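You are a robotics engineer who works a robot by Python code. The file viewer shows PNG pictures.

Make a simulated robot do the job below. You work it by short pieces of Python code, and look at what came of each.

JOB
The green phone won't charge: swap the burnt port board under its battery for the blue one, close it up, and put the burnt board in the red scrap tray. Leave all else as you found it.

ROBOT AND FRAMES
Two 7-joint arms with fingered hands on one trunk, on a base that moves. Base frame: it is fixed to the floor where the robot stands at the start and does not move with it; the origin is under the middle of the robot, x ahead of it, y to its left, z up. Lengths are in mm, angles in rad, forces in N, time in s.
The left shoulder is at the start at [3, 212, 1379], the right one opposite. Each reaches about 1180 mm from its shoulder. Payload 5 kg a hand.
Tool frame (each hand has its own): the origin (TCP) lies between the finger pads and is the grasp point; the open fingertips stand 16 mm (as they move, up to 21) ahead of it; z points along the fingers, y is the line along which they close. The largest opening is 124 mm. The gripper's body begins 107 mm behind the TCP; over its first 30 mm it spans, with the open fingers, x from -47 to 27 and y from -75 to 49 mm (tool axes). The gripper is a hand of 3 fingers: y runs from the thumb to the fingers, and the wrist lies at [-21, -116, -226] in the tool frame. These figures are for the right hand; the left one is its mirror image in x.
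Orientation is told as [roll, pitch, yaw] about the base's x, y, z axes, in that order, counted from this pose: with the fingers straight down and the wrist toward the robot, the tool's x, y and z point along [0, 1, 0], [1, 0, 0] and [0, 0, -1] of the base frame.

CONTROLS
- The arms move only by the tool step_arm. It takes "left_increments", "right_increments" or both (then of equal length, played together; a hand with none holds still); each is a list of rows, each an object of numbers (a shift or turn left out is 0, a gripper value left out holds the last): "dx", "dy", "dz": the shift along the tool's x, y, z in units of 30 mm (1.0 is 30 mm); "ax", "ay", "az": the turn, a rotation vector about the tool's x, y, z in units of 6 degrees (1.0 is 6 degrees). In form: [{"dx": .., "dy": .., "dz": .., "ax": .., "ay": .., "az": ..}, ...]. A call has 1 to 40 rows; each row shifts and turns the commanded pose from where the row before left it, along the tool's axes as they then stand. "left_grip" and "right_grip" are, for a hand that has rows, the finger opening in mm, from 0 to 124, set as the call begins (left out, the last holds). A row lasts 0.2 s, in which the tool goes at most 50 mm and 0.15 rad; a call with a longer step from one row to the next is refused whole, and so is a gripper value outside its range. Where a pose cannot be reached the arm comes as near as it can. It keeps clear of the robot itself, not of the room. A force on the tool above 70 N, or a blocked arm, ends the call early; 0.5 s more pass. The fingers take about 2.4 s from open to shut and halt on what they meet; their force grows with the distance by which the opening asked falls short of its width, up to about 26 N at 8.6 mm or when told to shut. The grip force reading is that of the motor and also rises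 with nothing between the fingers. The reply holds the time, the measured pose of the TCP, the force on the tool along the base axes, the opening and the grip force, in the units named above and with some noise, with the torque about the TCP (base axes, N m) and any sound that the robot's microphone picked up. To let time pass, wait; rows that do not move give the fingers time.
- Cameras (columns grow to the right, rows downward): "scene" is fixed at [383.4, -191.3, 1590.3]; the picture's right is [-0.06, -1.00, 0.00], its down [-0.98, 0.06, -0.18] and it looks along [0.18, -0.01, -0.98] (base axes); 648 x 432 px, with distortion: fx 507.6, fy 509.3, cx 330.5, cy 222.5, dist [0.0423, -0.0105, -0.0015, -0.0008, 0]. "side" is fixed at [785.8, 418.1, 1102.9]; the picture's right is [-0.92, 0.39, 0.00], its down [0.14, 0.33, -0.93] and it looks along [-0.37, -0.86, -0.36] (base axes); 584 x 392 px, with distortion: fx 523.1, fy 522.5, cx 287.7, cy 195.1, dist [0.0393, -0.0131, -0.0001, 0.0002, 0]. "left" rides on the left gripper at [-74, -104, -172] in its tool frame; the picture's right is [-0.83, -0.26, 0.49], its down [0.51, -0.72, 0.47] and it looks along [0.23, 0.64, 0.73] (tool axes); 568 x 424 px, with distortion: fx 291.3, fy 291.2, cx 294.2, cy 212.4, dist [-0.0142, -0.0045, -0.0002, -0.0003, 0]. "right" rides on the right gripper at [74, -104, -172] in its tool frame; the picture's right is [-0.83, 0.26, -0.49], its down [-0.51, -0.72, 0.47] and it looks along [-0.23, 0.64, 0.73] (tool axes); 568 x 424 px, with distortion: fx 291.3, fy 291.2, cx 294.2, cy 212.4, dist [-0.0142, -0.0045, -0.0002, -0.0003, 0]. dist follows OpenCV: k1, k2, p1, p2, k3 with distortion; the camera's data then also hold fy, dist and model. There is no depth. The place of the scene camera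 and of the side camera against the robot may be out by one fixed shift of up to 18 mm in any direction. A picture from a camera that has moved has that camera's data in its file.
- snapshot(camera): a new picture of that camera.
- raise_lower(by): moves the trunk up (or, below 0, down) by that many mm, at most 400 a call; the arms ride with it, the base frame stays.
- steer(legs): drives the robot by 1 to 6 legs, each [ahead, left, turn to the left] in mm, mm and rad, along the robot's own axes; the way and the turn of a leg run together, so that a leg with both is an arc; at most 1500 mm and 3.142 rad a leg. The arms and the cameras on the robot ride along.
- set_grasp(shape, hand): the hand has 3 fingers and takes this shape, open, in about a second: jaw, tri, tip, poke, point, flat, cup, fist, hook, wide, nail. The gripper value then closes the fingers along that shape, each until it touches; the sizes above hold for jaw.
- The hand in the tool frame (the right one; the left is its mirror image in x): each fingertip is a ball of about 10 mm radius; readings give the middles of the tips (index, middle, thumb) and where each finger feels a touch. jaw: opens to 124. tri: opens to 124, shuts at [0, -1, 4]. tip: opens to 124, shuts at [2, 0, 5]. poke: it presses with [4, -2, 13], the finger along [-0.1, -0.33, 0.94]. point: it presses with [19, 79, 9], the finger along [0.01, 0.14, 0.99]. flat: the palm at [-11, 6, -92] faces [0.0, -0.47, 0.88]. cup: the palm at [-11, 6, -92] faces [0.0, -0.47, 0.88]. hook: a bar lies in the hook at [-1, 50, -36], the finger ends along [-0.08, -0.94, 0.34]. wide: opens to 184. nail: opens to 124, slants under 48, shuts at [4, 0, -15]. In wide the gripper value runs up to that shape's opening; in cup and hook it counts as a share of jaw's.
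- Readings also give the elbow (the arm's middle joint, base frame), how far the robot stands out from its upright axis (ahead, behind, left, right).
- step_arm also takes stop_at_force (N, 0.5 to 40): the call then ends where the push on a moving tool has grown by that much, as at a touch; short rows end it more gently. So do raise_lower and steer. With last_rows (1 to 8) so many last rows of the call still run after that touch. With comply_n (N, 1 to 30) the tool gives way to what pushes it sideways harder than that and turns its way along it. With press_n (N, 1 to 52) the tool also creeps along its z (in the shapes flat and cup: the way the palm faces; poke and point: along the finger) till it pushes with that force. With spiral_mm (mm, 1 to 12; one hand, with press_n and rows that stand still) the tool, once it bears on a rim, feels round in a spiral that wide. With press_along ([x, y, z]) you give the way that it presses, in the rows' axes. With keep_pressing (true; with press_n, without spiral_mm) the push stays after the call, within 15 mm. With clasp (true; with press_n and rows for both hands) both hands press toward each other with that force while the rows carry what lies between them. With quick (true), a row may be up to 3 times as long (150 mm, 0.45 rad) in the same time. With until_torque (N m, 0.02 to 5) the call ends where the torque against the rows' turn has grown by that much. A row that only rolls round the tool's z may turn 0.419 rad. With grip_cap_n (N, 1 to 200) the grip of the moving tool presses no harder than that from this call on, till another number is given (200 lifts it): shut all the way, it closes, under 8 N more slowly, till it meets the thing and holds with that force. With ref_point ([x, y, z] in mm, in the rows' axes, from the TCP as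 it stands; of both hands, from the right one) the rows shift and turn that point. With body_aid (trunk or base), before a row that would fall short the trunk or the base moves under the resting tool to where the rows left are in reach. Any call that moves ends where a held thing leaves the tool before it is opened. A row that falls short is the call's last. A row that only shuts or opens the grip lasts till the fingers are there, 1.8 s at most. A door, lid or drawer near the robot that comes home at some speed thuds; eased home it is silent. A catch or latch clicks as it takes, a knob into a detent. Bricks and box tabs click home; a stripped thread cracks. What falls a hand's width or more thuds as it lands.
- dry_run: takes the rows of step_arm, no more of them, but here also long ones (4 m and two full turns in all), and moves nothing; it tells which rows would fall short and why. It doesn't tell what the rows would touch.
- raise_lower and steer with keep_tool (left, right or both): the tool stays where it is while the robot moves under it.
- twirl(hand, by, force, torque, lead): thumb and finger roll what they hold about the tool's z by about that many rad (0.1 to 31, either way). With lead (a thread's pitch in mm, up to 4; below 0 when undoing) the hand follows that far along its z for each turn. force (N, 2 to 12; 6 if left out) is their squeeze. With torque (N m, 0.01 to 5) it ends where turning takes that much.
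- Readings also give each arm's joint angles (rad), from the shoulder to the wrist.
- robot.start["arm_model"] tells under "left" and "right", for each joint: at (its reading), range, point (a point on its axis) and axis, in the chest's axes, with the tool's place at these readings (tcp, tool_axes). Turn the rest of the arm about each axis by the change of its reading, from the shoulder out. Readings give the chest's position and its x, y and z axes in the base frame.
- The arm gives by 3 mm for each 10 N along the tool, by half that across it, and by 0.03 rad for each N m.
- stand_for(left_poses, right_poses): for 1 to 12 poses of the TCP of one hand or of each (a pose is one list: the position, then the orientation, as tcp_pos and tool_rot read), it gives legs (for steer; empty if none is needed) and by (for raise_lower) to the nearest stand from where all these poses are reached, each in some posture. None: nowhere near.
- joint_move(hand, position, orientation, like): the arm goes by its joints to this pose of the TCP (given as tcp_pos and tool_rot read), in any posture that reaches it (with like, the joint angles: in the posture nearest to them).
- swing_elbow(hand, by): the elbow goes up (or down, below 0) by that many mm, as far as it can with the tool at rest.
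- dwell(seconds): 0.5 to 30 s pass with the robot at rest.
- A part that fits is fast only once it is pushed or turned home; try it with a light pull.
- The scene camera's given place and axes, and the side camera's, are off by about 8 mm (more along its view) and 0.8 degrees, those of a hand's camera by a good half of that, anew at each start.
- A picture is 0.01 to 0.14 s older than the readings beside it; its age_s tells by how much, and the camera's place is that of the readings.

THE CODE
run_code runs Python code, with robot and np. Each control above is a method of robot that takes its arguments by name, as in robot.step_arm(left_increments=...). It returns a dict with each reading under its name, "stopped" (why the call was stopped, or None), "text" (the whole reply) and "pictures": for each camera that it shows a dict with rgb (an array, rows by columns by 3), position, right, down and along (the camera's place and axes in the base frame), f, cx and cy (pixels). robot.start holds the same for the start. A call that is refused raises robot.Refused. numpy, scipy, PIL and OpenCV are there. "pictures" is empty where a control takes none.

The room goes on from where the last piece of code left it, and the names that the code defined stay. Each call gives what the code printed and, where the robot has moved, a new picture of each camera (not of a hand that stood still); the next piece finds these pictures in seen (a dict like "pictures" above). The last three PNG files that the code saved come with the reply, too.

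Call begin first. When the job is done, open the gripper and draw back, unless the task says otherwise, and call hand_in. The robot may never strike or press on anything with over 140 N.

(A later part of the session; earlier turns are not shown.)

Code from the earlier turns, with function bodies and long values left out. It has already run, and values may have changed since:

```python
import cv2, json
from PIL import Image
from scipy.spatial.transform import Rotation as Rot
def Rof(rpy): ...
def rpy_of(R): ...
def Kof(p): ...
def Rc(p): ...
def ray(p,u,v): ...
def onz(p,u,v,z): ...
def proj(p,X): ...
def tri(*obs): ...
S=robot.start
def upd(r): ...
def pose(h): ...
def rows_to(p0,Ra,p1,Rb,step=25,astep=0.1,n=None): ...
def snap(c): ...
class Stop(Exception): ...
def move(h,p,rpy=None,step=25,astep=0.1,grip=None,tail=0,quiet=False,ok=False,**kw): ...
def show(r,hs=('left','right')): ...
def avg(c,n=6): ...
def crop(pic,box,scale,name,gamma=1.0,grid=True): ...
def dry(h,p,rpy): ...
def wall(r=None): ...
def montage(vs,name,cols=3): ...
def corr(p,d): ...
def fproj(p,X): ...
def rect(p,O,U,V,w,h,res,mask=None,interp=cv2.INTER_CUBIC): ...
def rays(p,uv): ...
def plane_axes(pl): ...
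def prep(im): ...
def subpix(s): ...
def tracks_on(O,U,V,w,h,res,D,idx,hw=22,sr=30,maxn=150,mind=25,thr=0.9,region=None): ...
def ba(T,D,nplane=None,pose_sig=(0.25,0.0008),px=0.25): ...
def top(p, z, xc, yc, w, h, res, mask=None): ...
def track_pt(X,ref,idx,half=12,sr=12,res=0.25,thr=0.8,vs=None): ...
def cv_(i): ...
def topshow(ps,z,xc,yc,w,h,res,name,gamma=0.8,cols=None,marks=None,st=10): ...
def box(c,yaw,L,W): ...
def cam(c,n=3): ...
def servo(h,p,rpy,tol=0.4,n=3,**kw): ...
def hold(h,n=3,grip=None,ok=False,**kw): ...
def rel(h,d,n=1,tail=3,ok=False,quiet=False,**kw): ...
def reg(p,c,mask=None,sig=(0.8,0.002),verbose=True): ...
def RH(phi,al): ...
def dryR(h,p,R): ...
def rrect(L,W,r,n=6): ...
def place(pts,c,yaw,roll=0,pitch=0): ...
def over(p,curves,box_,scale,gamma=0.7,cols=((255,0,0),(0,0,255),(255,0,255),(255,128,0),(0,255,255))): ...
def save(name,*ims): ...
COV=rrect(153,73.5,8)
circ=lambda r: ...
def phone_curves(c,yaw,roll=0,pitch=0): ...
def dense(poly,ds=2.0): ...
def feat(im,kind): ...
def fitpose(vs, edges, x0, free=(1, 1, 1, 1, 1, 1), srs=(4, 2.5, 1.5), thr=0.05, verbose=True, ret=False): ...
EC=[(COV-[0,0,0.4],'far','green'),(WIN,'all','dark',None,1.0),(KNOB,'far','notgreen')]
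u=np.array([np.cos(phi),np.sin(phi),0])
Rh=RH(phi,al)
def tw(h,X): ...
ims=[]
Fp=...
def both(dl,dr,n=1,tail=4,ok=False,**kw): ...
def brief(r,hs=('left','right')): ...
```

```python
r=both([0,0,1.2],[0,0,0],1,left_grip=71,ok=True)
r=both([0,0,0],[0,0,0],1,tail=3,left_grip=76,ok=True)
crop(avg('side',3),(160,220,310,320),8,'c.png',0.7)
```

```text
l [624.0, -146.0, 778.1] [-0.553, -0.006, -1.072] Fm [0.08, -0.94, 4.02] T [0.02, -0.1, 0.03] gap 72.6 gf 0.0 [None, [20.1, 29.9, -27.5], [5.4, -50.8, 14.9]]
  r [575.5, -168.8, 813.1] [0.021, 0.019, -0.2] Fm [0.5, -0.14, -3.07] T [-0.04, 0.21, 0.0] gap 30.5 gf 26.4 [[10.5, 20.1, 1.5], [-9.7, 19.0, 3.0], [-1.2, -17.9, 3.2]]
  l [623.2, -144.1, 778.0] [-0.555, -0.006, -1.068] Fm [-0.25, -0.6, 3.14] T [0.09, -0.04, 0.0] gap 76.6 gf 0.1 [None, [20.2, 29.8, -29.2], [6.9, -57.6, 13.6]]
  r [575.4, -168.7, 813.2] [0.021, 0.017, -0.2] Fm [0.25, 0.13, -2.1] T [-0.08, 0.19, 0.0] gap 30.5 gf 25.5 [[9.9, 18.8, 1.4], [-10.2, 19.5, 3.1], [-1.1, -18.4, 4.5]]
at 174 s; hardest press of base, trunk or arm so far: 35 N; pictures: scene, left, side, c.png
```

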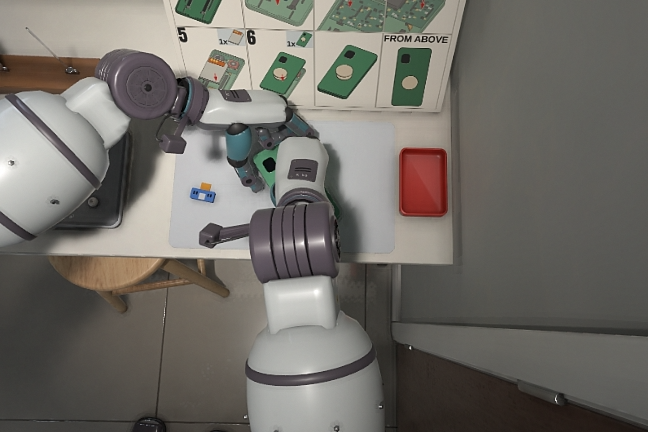

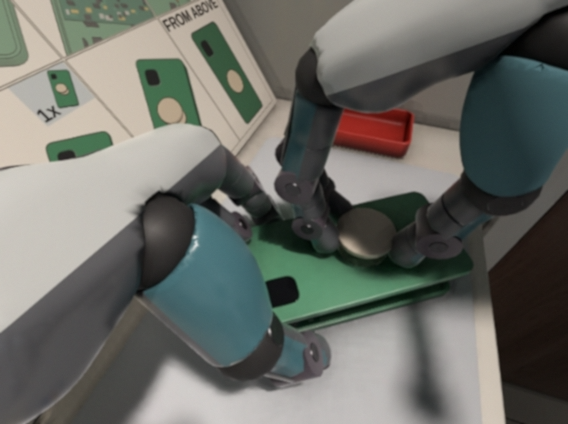

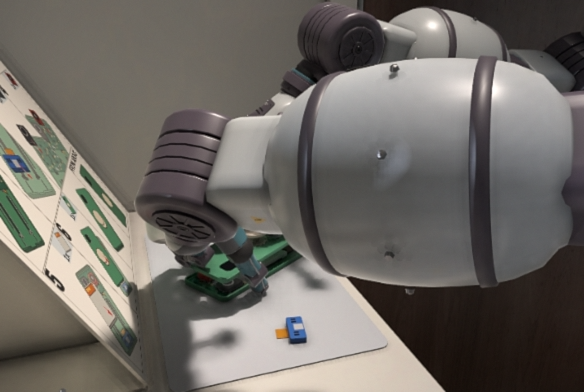

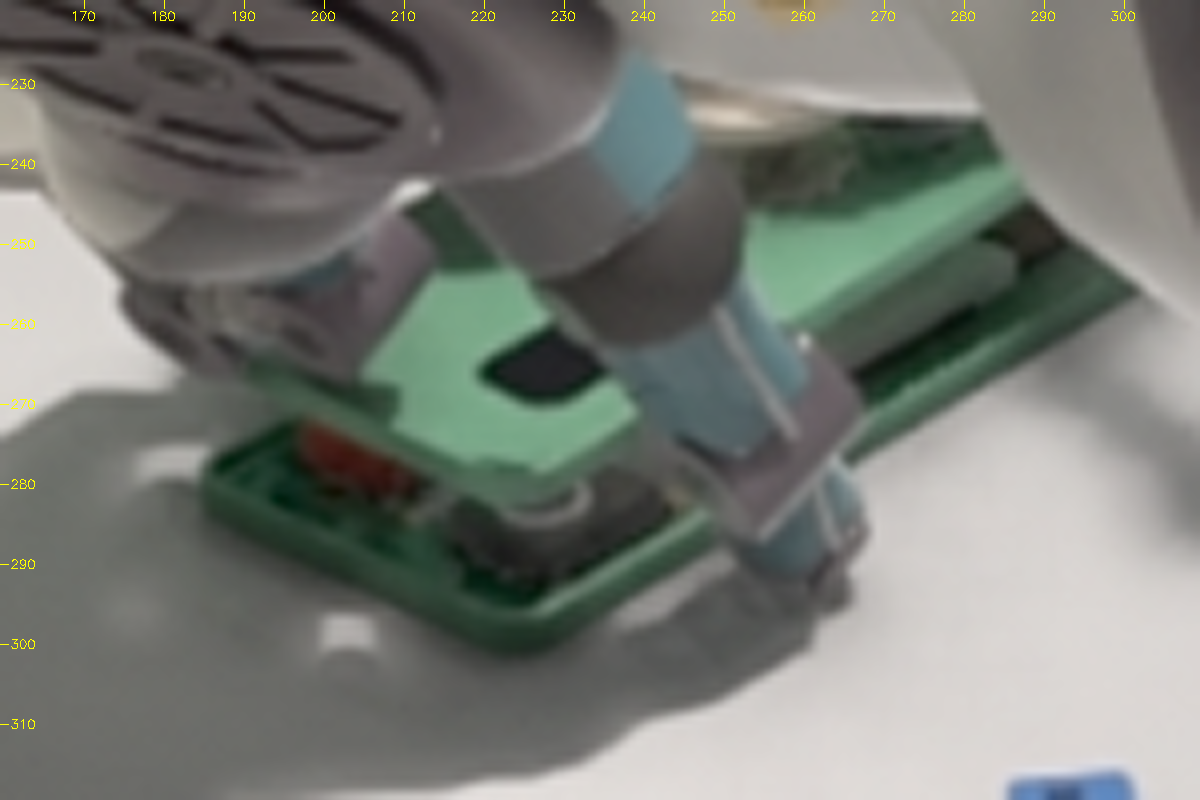

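```python
r=both([0,0,2.5],[0,0,-1],1,tail=4,left_grip=94)
r=move('left',pose('left')[0]-55*Rh[:,2]+10*u,Rh,step=6,tail=1)
r=move('left',[600,30,900],[0,0,-0.9],step=12,astep=0.05,tail=1)
r=rel('right',[0,0,35],7,tail=4)
SD=cam('side',4);RK=reg(cam('right',4),'right')
xc=fitpose([(SD,None),(RK,None)],EC[:2],[588,-163,pose('right')[0][2]-17,0.5,0,0.06],srs=(7,4,2.5,1.5))
cu=phone_curves(xc[:3],*xc[3:])[:4]
save('c.png',over(SD,cu,(170,170,315,310),7),over(RK,cu,(195,165,370,400),4))
```

```text
l [624.4, -145.2, 781.1] [-0.555, -0.007, -1.069] Fm [-0.48, 1.02, 2.1] T [0.0, -0.04, 0.05] gap 96.5 gf 0.1 [None, [20.7, 15.6, -25.2], None]
  r [574.5, -168.2, 811.5] [0.022, 0.014, -0.205] Fm [0.48, -0.85, -2.25] T [-0.08, 0.14, -0.07] gap 30.4 gf 25.7 [[10.4, 18.7, 1.9], [-10.8, 18.7, 4.7], [-0.4, -18.1, 3.6]]
t 178.2 stopped: None
  left pos [657.0, -126.0, 824.4] rot [-0.566, -0.001, -1.078] F [0.5, 0.0, 0.1] T [-0.02, -0.02, 0.02] gap 96.5 gf 0.0 elb [405.8, 341.6, 1074.0]
  * right_touch [[9.2, 19.0, 1.5], [-10.7, 19.6, 6.0], [0.9, -18.0, 3.1]]
t 181.7 stopped: None
  left pos [602.7, 29.7, 903.7] rot [0.009, -0.003, -0.904] F [0.2, 0.0, 0.8] T [-0.02, -0.01, 0.01] gap 96.5 gf 0.0 elb [390.1, 537.6, 1046.5]
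  * right_touch [[8.9, 18.8, 1.2], [-11.3, 19.2, 4.1], [1.1, -17.9, 3.1]]
t 184.0 stopped: None
  right pos [574.9, -168.8, 848.6] rot [0.023, 0.01, -0.202] F [-0.6, 0.1, 0.4] T [0.02, 0.01, 0.04] gap 29.9 gf 25.9 elb [29.6, -189.9, 972.5]
  * left_mean force [0.06, 0.12, 0.01]
  * right_mean force [-0.23, 0.01, -0.4]
  * right_touch [[9.3, 19.2, 1.7], [-10.8, 18.9, 4.1], [0.9, -17.9, 2.7]]
reg n 36 med px 0.02 shift near TCP [ 0.41  1.11 -0.6 ] rot mrad [1.75 0.96 0.11]
fit [ 586.85 -163.32  832.13] yaw 0.4891 roll -0.0176 pitch 0.0220 n [125 160] med 0.12
at 184 s; hardest press of base, trunk or arm so far: 35 N; pictures: scene, right, left, side, c.png
```

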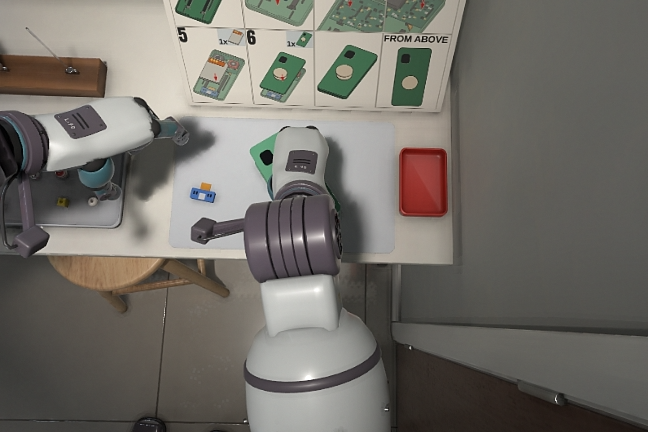

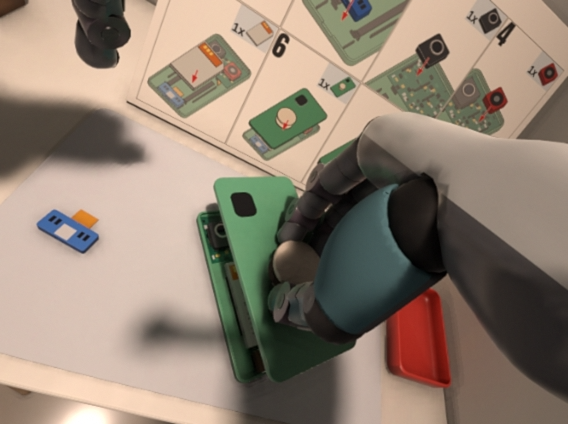

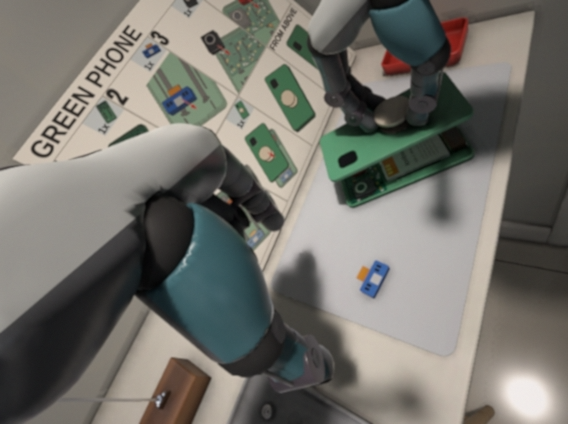

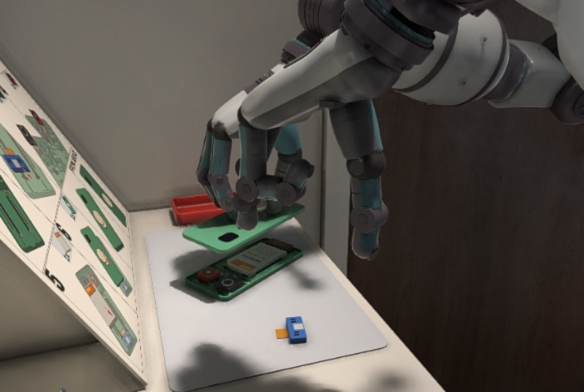

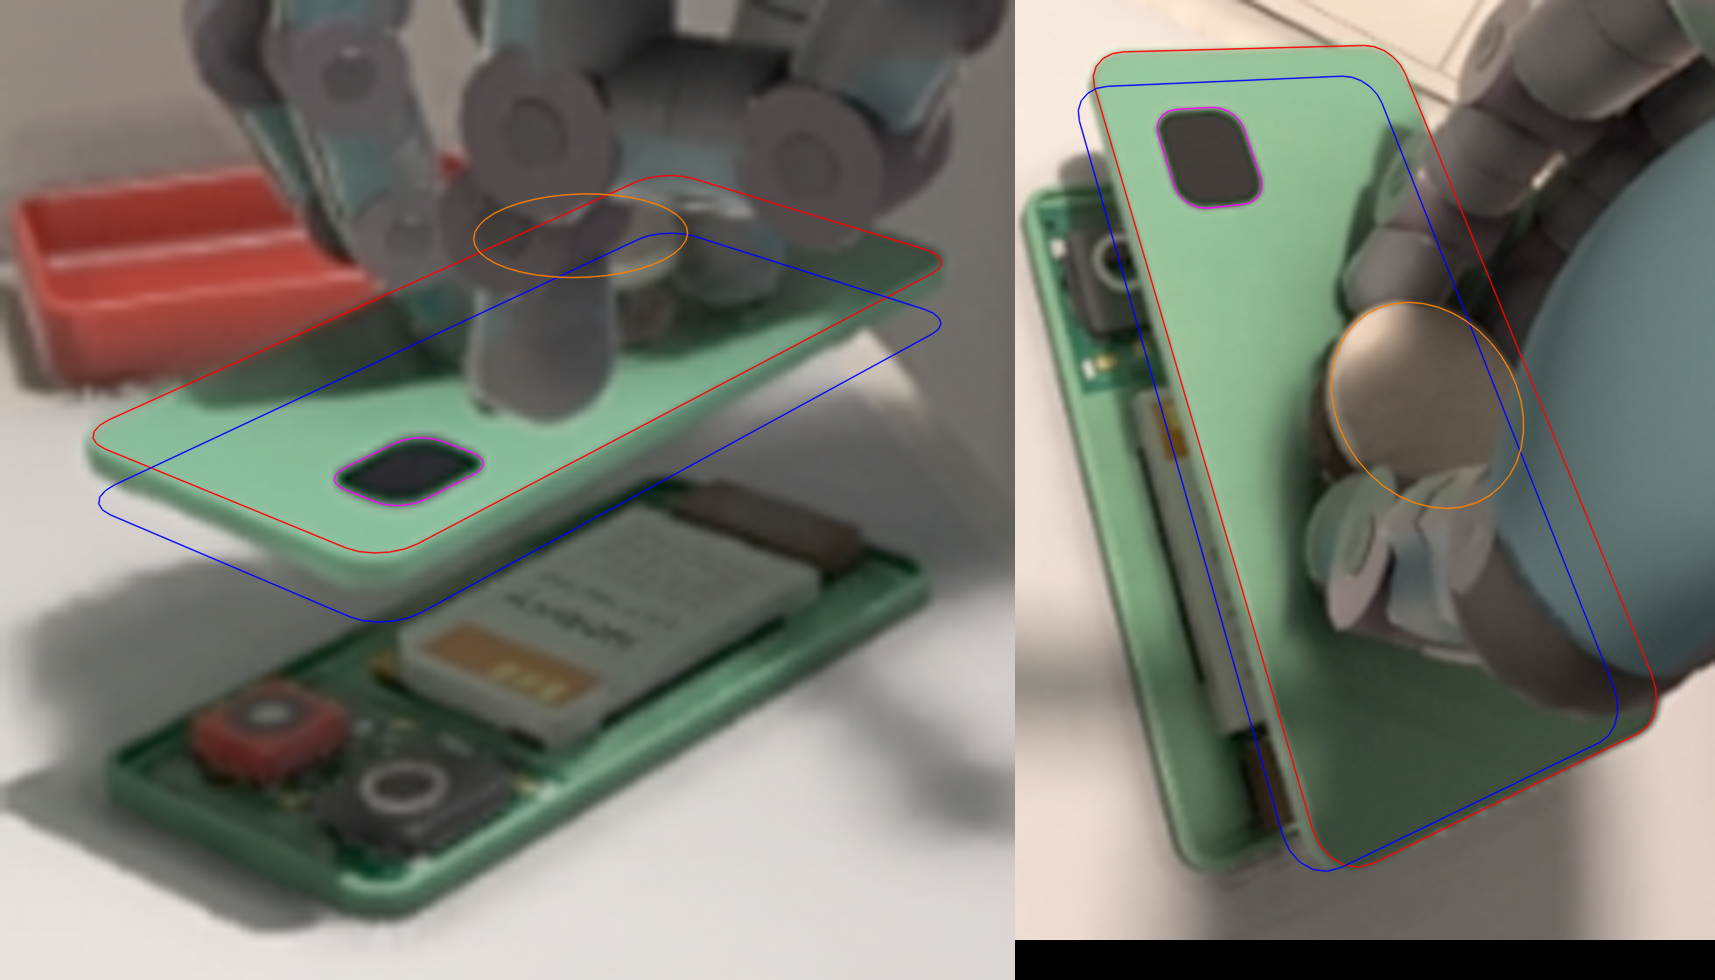

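```python
def Tof(x):
    T=np.eye(4);T[:3,:3]=(Rot.from_euler('z',x[3])*Rot.from_euler('xy',[x[4],x[5]])).as_matrix();T[:3,3]=x[:3];return T
def Th(h):
    T=np.eye(4);T[:3,3],T[:3,:3]=pose(h);return T
inv=np.linalg.inv
xcc=xc.copy();xcc[4]-=0.01
Gc=inv(Th('right'))@Tof(xcc)
def carry(h,G,x,**kw):
    T=Tof(x)@inv(G);return move(h,T[:3,3],T[:3,:3],**kw)
r=carry('right',Gc,[620,-240,825,0.05,0,0],step=10,astep=0.05,tail=1);print(wall())
r=carry('right',Gc,[628,-280,800,-0.085,0,0],step=8,astep=0.04,tail=2);print(wall())
r=carry('right',Gc,[628,-280,776,-0.085,0,0],step=4,tail=3);print(wall())
```

```text
t 186.4 stopped: None
  right pos [606.4, -239.3, 839.4] rot [0.065, 0.015, -0.639] F [0.5, 0.7, -0.4] T [-0.02, -0.02, -0.03] gap 29.5 gf 26.0 elb [69.2, -162.2, 962.7]
  * right_touch [[9.0, 18.5, 2.6], [-10.7, 19.3, 3.8], [1.4, -17.9, 3.0]]
109.02800000000002
t 188.1 stopped: None
  right pos [615.3, -277.8, 816.4] rot [0.047, 0.01, -0.773] F [-0.4, -0.6, -0.3] T [0.0, 0.03, 0.0] gap 29.5 gf 26.2 elb [79.8, -158.6, 963.4]
  * left_mean force [0.15, -0.18, -0.02]
  * right_mean force [0.06, -0.18, -0.33]
  * right_touch [[9.1, 19.7, 3.7], [-10.6, 18.9, 4.3], [1.2, -18.5, 3.4]]
113.58200000000002
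t 190.2 stopped: None
  right pos [615.8, -278.8, 792.8] rot [0.059, 0.009, -0.773] F [0.2, 0.0, 0.7] T [-0.02, 0.0, 0.01] gap 29.5 gf 25.9 elb [76.8, -151.2, 961.1]
  * left_mean force [0.22, -0.1, 0.01]
  * right_mean force [-0.46, 0.1, -0.76]
  * right_touch [[9.7, 19.8, 4.4], [-11.1, 18.9, 3.5], [0.8, -18.0, 3.1]]
120.71199999999999
at 190 s; hardest press of base, trunk or arm so far: 35 N; pictures: scene, right, side
```

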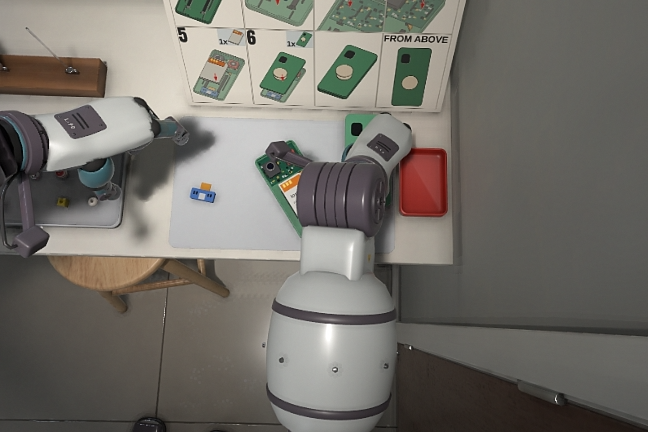

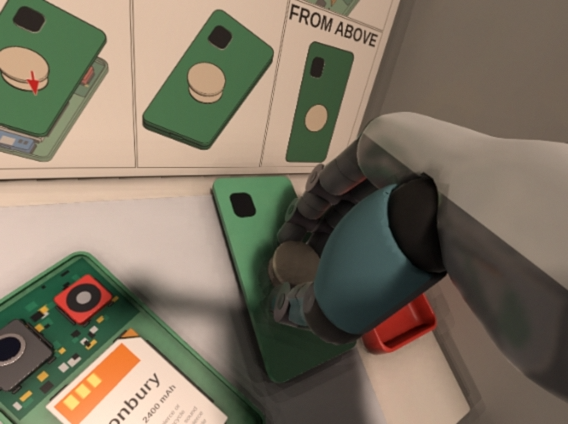

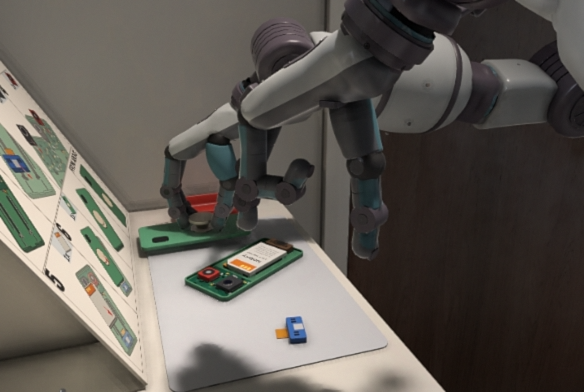

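```python
def descend(h,maxd,step=1.5,thr=1.5,base=0.0,d=(0,0,-1)):
    n=int(np.ceil(maxd/step))
    for k in range(n):
        r=rel(h,np.array(d)*step,1,tail=4,quiet=True)
        if r[h+'_mean force'][2]-base>thr: return r
    return r
r=rel('right',[0,0,-4],2,quiet=True)
r=descend('right',8,thr=1.2)
COVER_REST=pose('right')
r=hold('right',6,grip=52)
r=rel('right',[0,0,40],8,tail=1)
```

```text
[614.4, -278.6, 788.5] [0.059, 0.009, -0.773] Fm [0.28, 0.05, 0.1] T [-0.03, 0.0, 0.03] gap 29.5 {}
[616.1, -278.7, 788.5] [0.059, 0.009, -0.773] Fm [0.28, 0.07, 0.04] T [0.01, 0.03, 0.0] gap 29.5 {}
[615.5, -279.1, 787.0] [0.059, 0.009, -0.773] Fm [-0.1, -0.01, -0.57] T [-0.02, 0.02, -0.02] gap 29.6 {}
[615.3, -279.7, 785.3] [0.06, 0.003, -0.771] Fm [-0.15, 0.25, 2.16] T [-0.12, -0.06, -0.01] gap 29.6 {}
t 197.3 stopped: None
  right pos [615.4, -278.9, 785.8] rot [0.062, 0.005, -0.781] F [0.1, 0.3, 4.6] T [-0.18, -0.06, 0.0] gap 50.3 gf 0.2 elb [76.9, -149.5, 961.1]
  * left_mean force [-0.03, -0.13, 0.08]
  * right_mean force [-0.07, -0.17, 3.02]
  * right_touch [None, [-17.6, 30.8, 16.2], None]
  tips [[11.9, 36.3, 4.8], [-12.5, 34.2, 4.9], [0.3, -38.4, 4.3]]
t 199.2 stopped: None
  right pos [614.2, -280.4, 825.6] rot [0.065, 0.009, -0.782] F [-0.3, -0.5, 0.0] T [-0.02, 0.01, -0.01] gap 51.1 gf 0.1 elb [79.4, -157.7, 967.9]
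at 199 s; hardest press of base, trunk or arm so far: 35 N; pictures: scene, right, side
```

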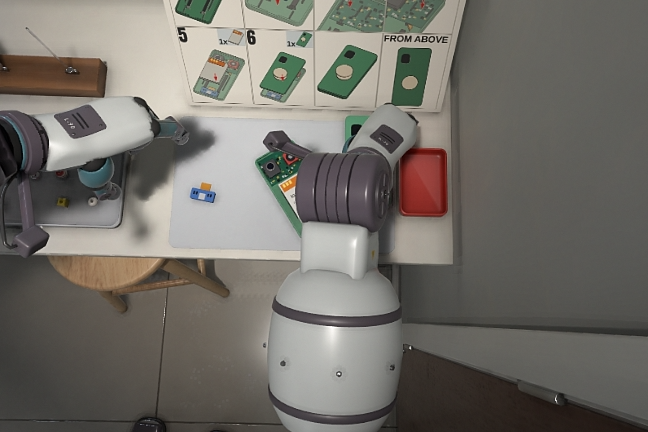

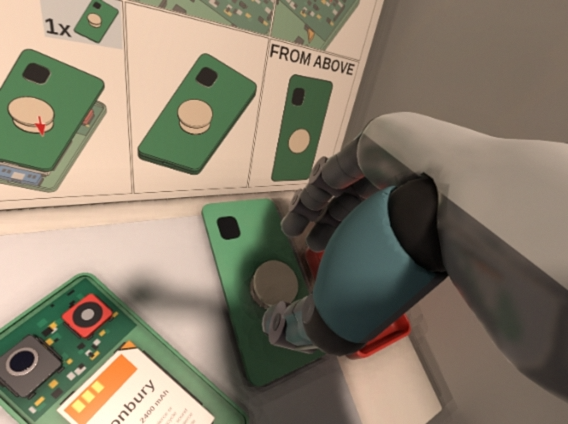

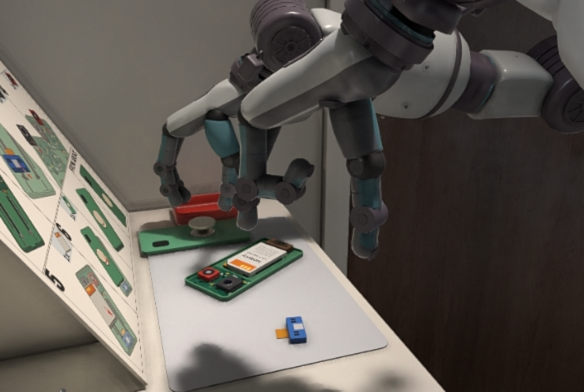

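```python
W=[]
for p,o in [([590,-250,830],[0,0,-0.6]),([575,-225,815],[0,0.2,-0.6]),([545,-215,810],[0,0,-1.07]),([560,-170,815],[0,0,-1.07])]:
    r=move('right',p,o,step=10,astep=0.05,tail=3,quiet=True);print(r['right_tcp_pos'],wall())
    W.append(reg(cam('right',4),'right'))
montage(W,'a.png',2)
SD=cam('side',6)
```

```text
[589.7, -249.7, 827.1] 97.74600000000004
reg n 21 med px 0.03 shift near TCP [-0.81 -0.36  0.24] rot mrad [-0.75  0.55 -0.64]
[574.8, -225.7, 817.7] 106.28999999999999
reg n 11 med px 0.06 shift near TCP [ 1.2   0.21 -0.43] rot mrad [ 0.97 -0.5   0.38]
[547.4, -213.8, 809.2] 159.898
reg: too few 3
[558.4, -169.1, 815.3] 184.78
reg n 8 med px 0.03 shift near TCP [-1.12 -1.05 -0.39] rot mrad [-0.24  1.48 -2.56]
at 207 s; hardest press of base, trunk or arm so far: 35 N; pictures: scene, right, side, a.png
```

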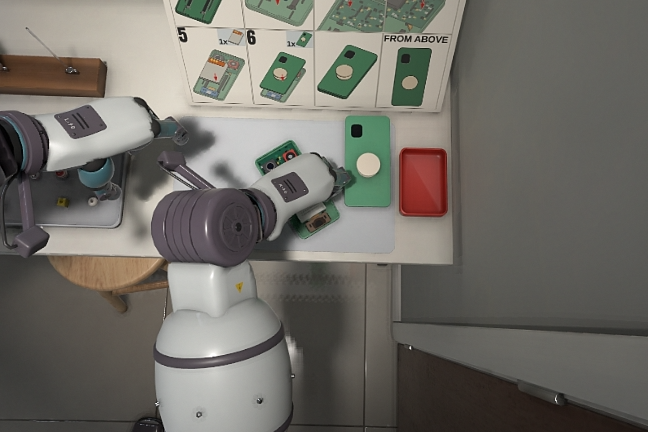

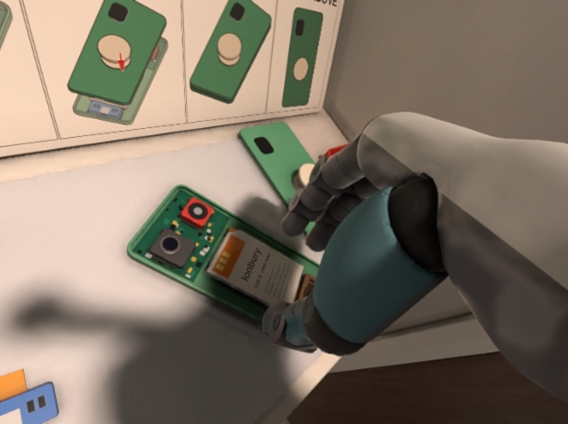

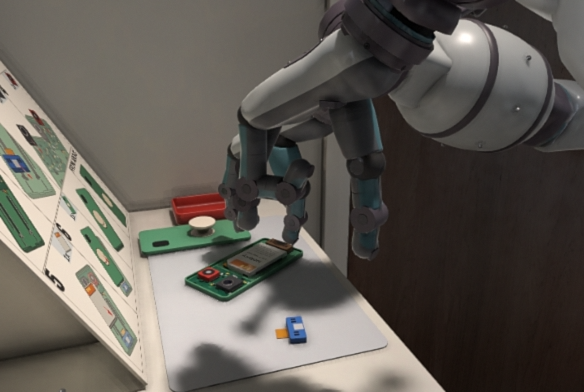

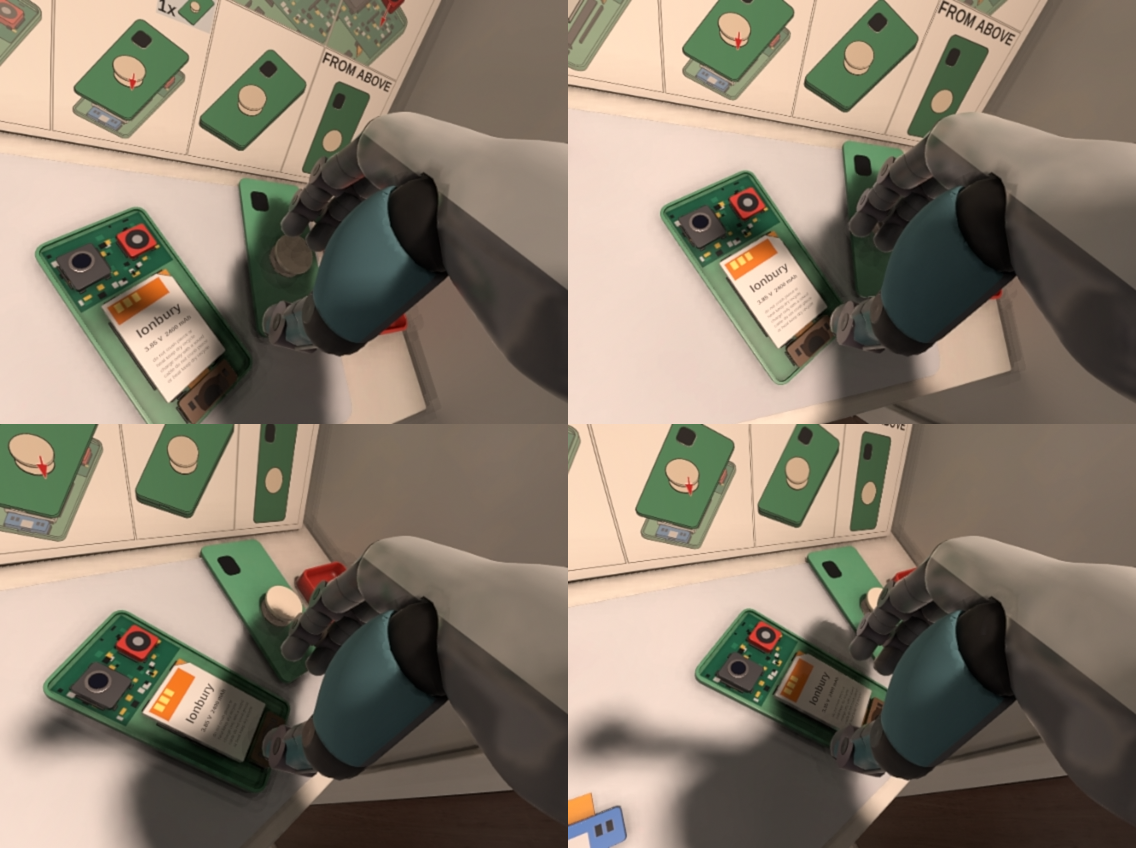

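```python
def ftop(p,c,yaw,z,u0,u1,v0,v1,res,gamma=0.7,marks=(),st=5):
    # picture: right=+u, up=+v
    uu=np.array([np.cos(yaw),np.sin(yaw),0]);vv=np.array([-uu[1],uu[0],0])
    im,m=rect(p,np.array([c[0],c[1],z])+u0*uu+v1*vv,uu,-vv,u1-u0,v1-v0,res)
    im=(255*(im/255.)**gamma).astype(np.uint8).copy()
    lab=10 if res>0.07 else 5
    for a in range(int(np.ceil(u0/st))*st,int(u1),st):
        X=int(round((a-u0)/res));cv2.line(im,(X,0),(X,8),(255,255,0),1)
        if a%lab==0: cv2.putText(im,str(a),(X-10,20),0,0.4,(255,255,0),1)
    for b in range(int(np.ceil(v0/st))*st,int(v1),st):
        Y=int(round((v1-b)/res));cv2.line(im,(0,Y),(8,Y),(255,255,0),1)
        if b%lab==0: cv2.putText(im,str(b),(10,Y+4),0,0.4,(255,255,0),1)
    for k,mk in enumerate(marks):
        mk=np.array(mk);q=np.c_[(mk[:,0]-u0)/res,(v1-mk[:,1])/res]
        cv2.polylines(im,[np.round(q*16).astype(np.int32)],True,((255,0,0),(0,0,255),(255,0,255))[k%3],1,cv2.LINE_AA,4)
    return im
def vsave(name,*ims):
    w=max(i.shape[1] for i in ims)
    Image.fromarray(np.vstack([np.pad(i,((0,0),(0,w-i.shape[1]),(0,0))) for i in ims])).save(name)
cB=np.array([588,-163.]);yB=0.49
vsave('a.png',*[ftop(p,cB,yB,772.5,-90,90,-45,45,0.12,marks=[COV]) for p in W[:2]])
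vsave('b.png',*[ftop(p,cB,yB,772.5,-90,90,-45,45,0.12,marks=[COV]) for p in W[2:]])
```

```text
at 207 s; hardest press of base, trunk or arm so far: 35 N; pictures: a.png, b.png
```

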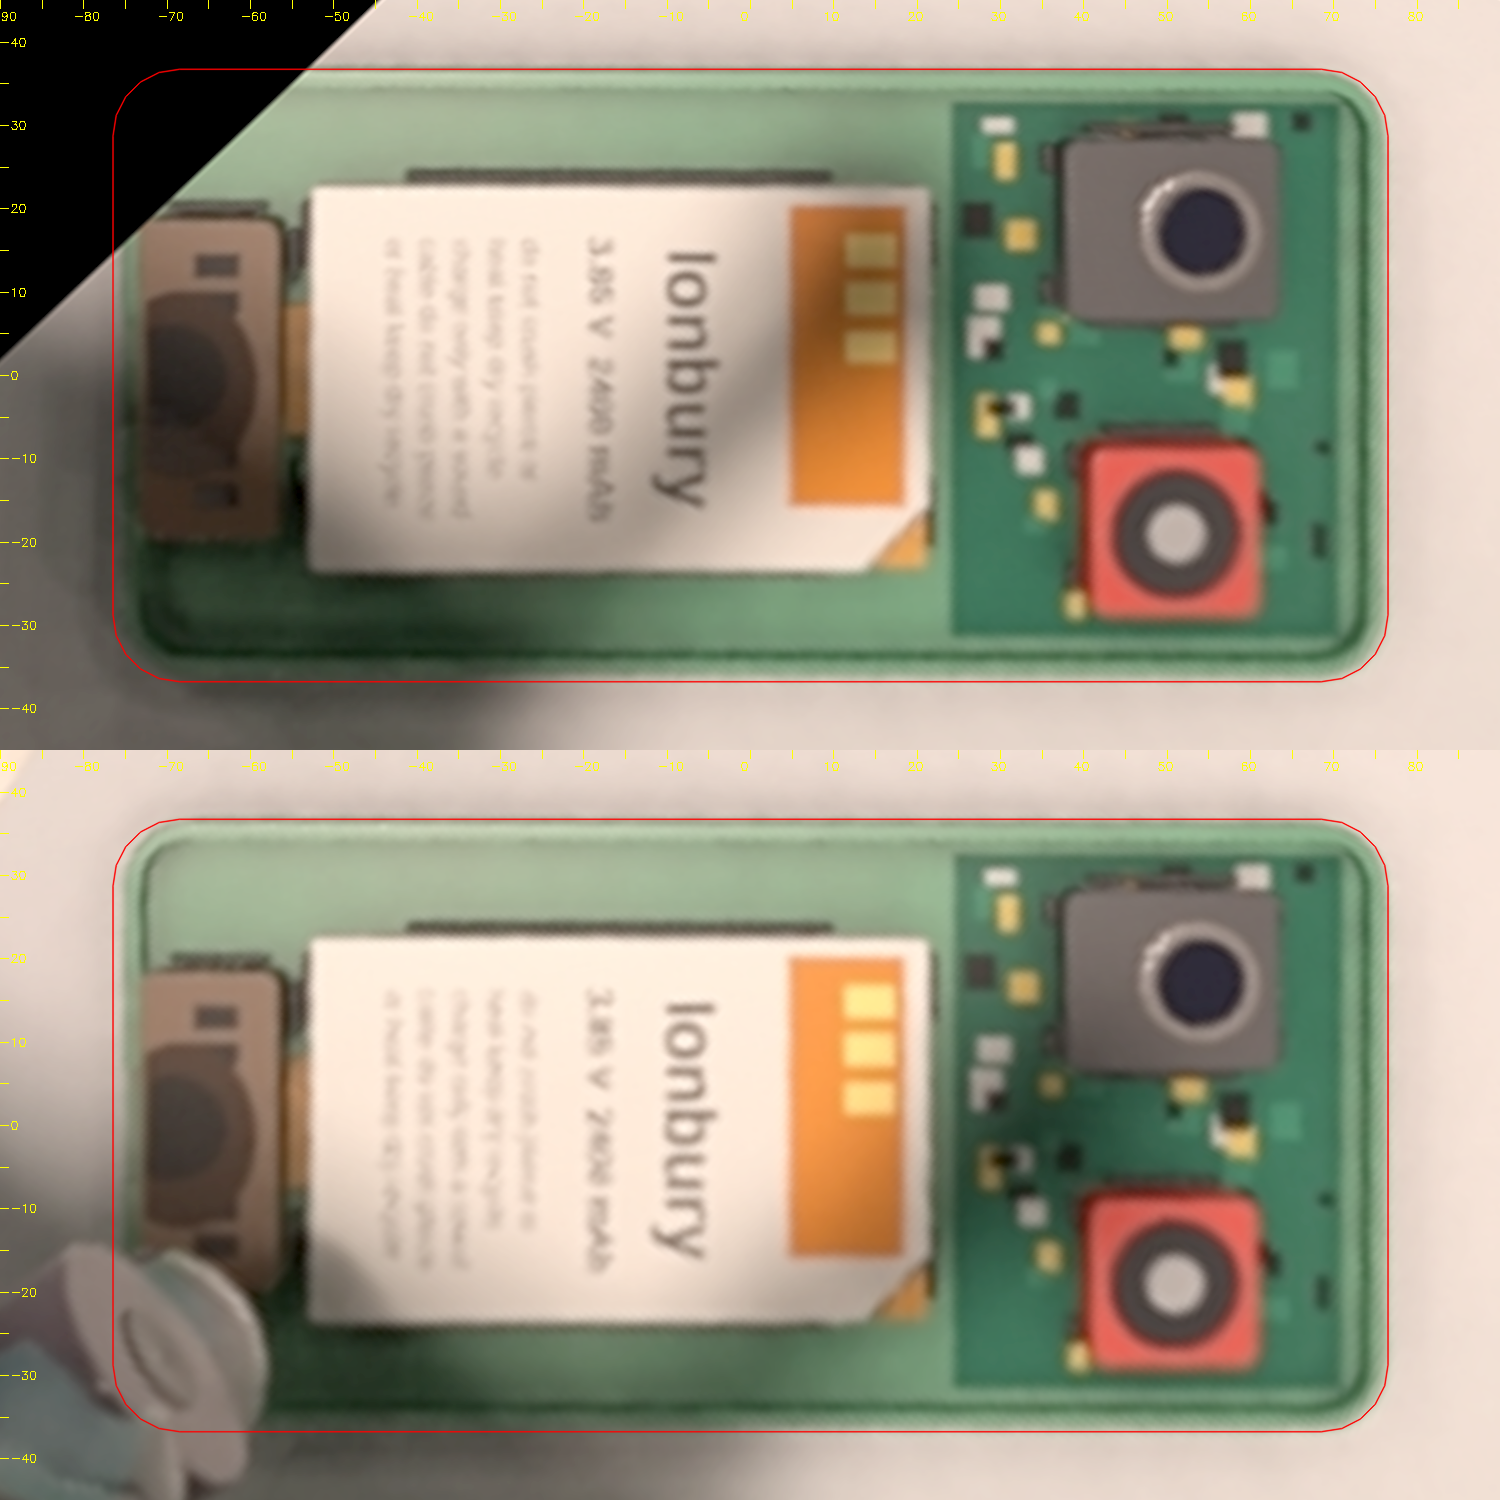

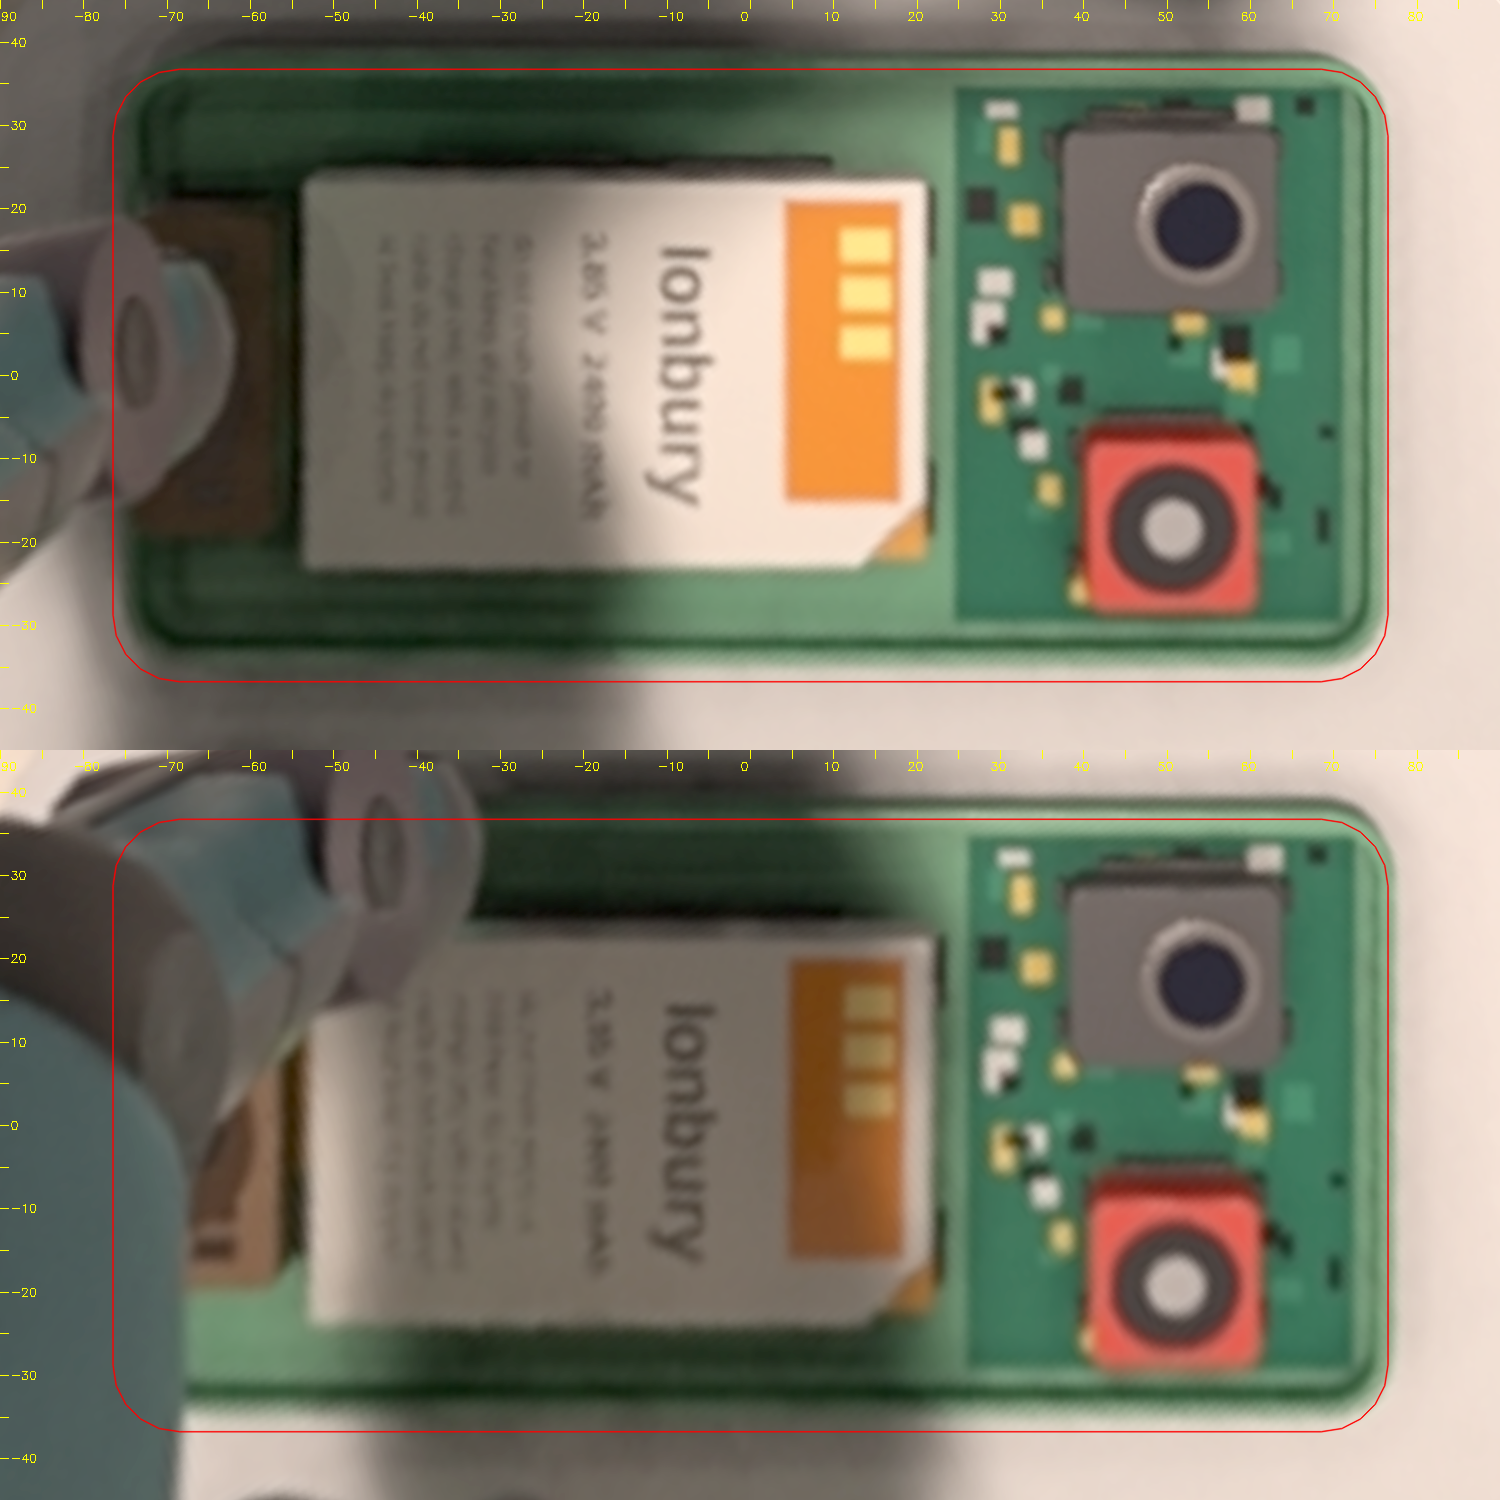

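```python
r=move('right',[550,-170,850],[0,0,-0.4],step=10,astep=0.06,tail=1,quiet=True);print(wall())
r=move('left',[590,110,900],[0,0,-0.45],step=12,astep=0.06,tail=1,quiet=True)
r=upd(robot.set_grasp(shape='nail',hand='left'));print(r['left_fingertips'],r['left_finger_gap'])
ims=[]
for g in (64,56,50,46,38,20):
    r=upd(robot.step_arm(left_increments=[dict(dx=0.)]*6,left_grip=g));print(g,r['left_finger_gap'],r['left_fingertips'])
    p=cam('side',3);c=fproj(p,tw('left',[[0,0,-20]]))[0].astype(int)
    cur=[tw('left',np.array(r['left_fingertips'][k])+np.array([[0,10*np.cos(a),10*np.sin(a)] for a in np.linspace(0,6.3,30)])) for k in (0,2)]
    cur+=[tw('left',[[0,-30,z],[0,30,z]]) for z in (0,10)]
    ims.append(over(p,cur,(c[0]-95,c[1]-55,c[0]+95,c[1]+55),4,0.55))
vsave('a.png',np.hstack(ims[:2]),np.hstack(ims[2:4]),np.hstack(ims[4:]))
```

```text
82.19100000000003
[[-0.4, 70.6, 2.5], [13.6, -3.4, -57.1], [0.3, -71.7, 2.0]] 118.5
64 64.1 [[-0.8, 41.9, -2.0], [13.6, -3.4, -57.1], [0.9, -43.0, -2.7]]
56 56.1 [[-2.1, 36.7, -8.1], [13.6, -3.4, -57.1], [-2.0, -38.7, -9.7]]
50 50.5 [[-3.3, 34.7, -13.2], [13.6, -3.4, -57.1], [-2.4, -36.2, -15.2]]
46 47.2 [[-3.0, 33.4, -14.8], [13.6, -3.4, -57.1], [-2.2, -34.4, -17.4]]
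38 37.0 [[-4.3, 29.1, -13.5], [13.6, -3.4, -57.1], [-2.8, -28.9, -16.0]]
20 20.7 [[-4.7, 19.7, -14.1], [13.2, -3.5, -55.6], [-3.7, -21.1, -16.9]]
at 226 s; hardest press of base, trunk or arm so far: 35 N; pictures: scene, right, left, side, a.png
```

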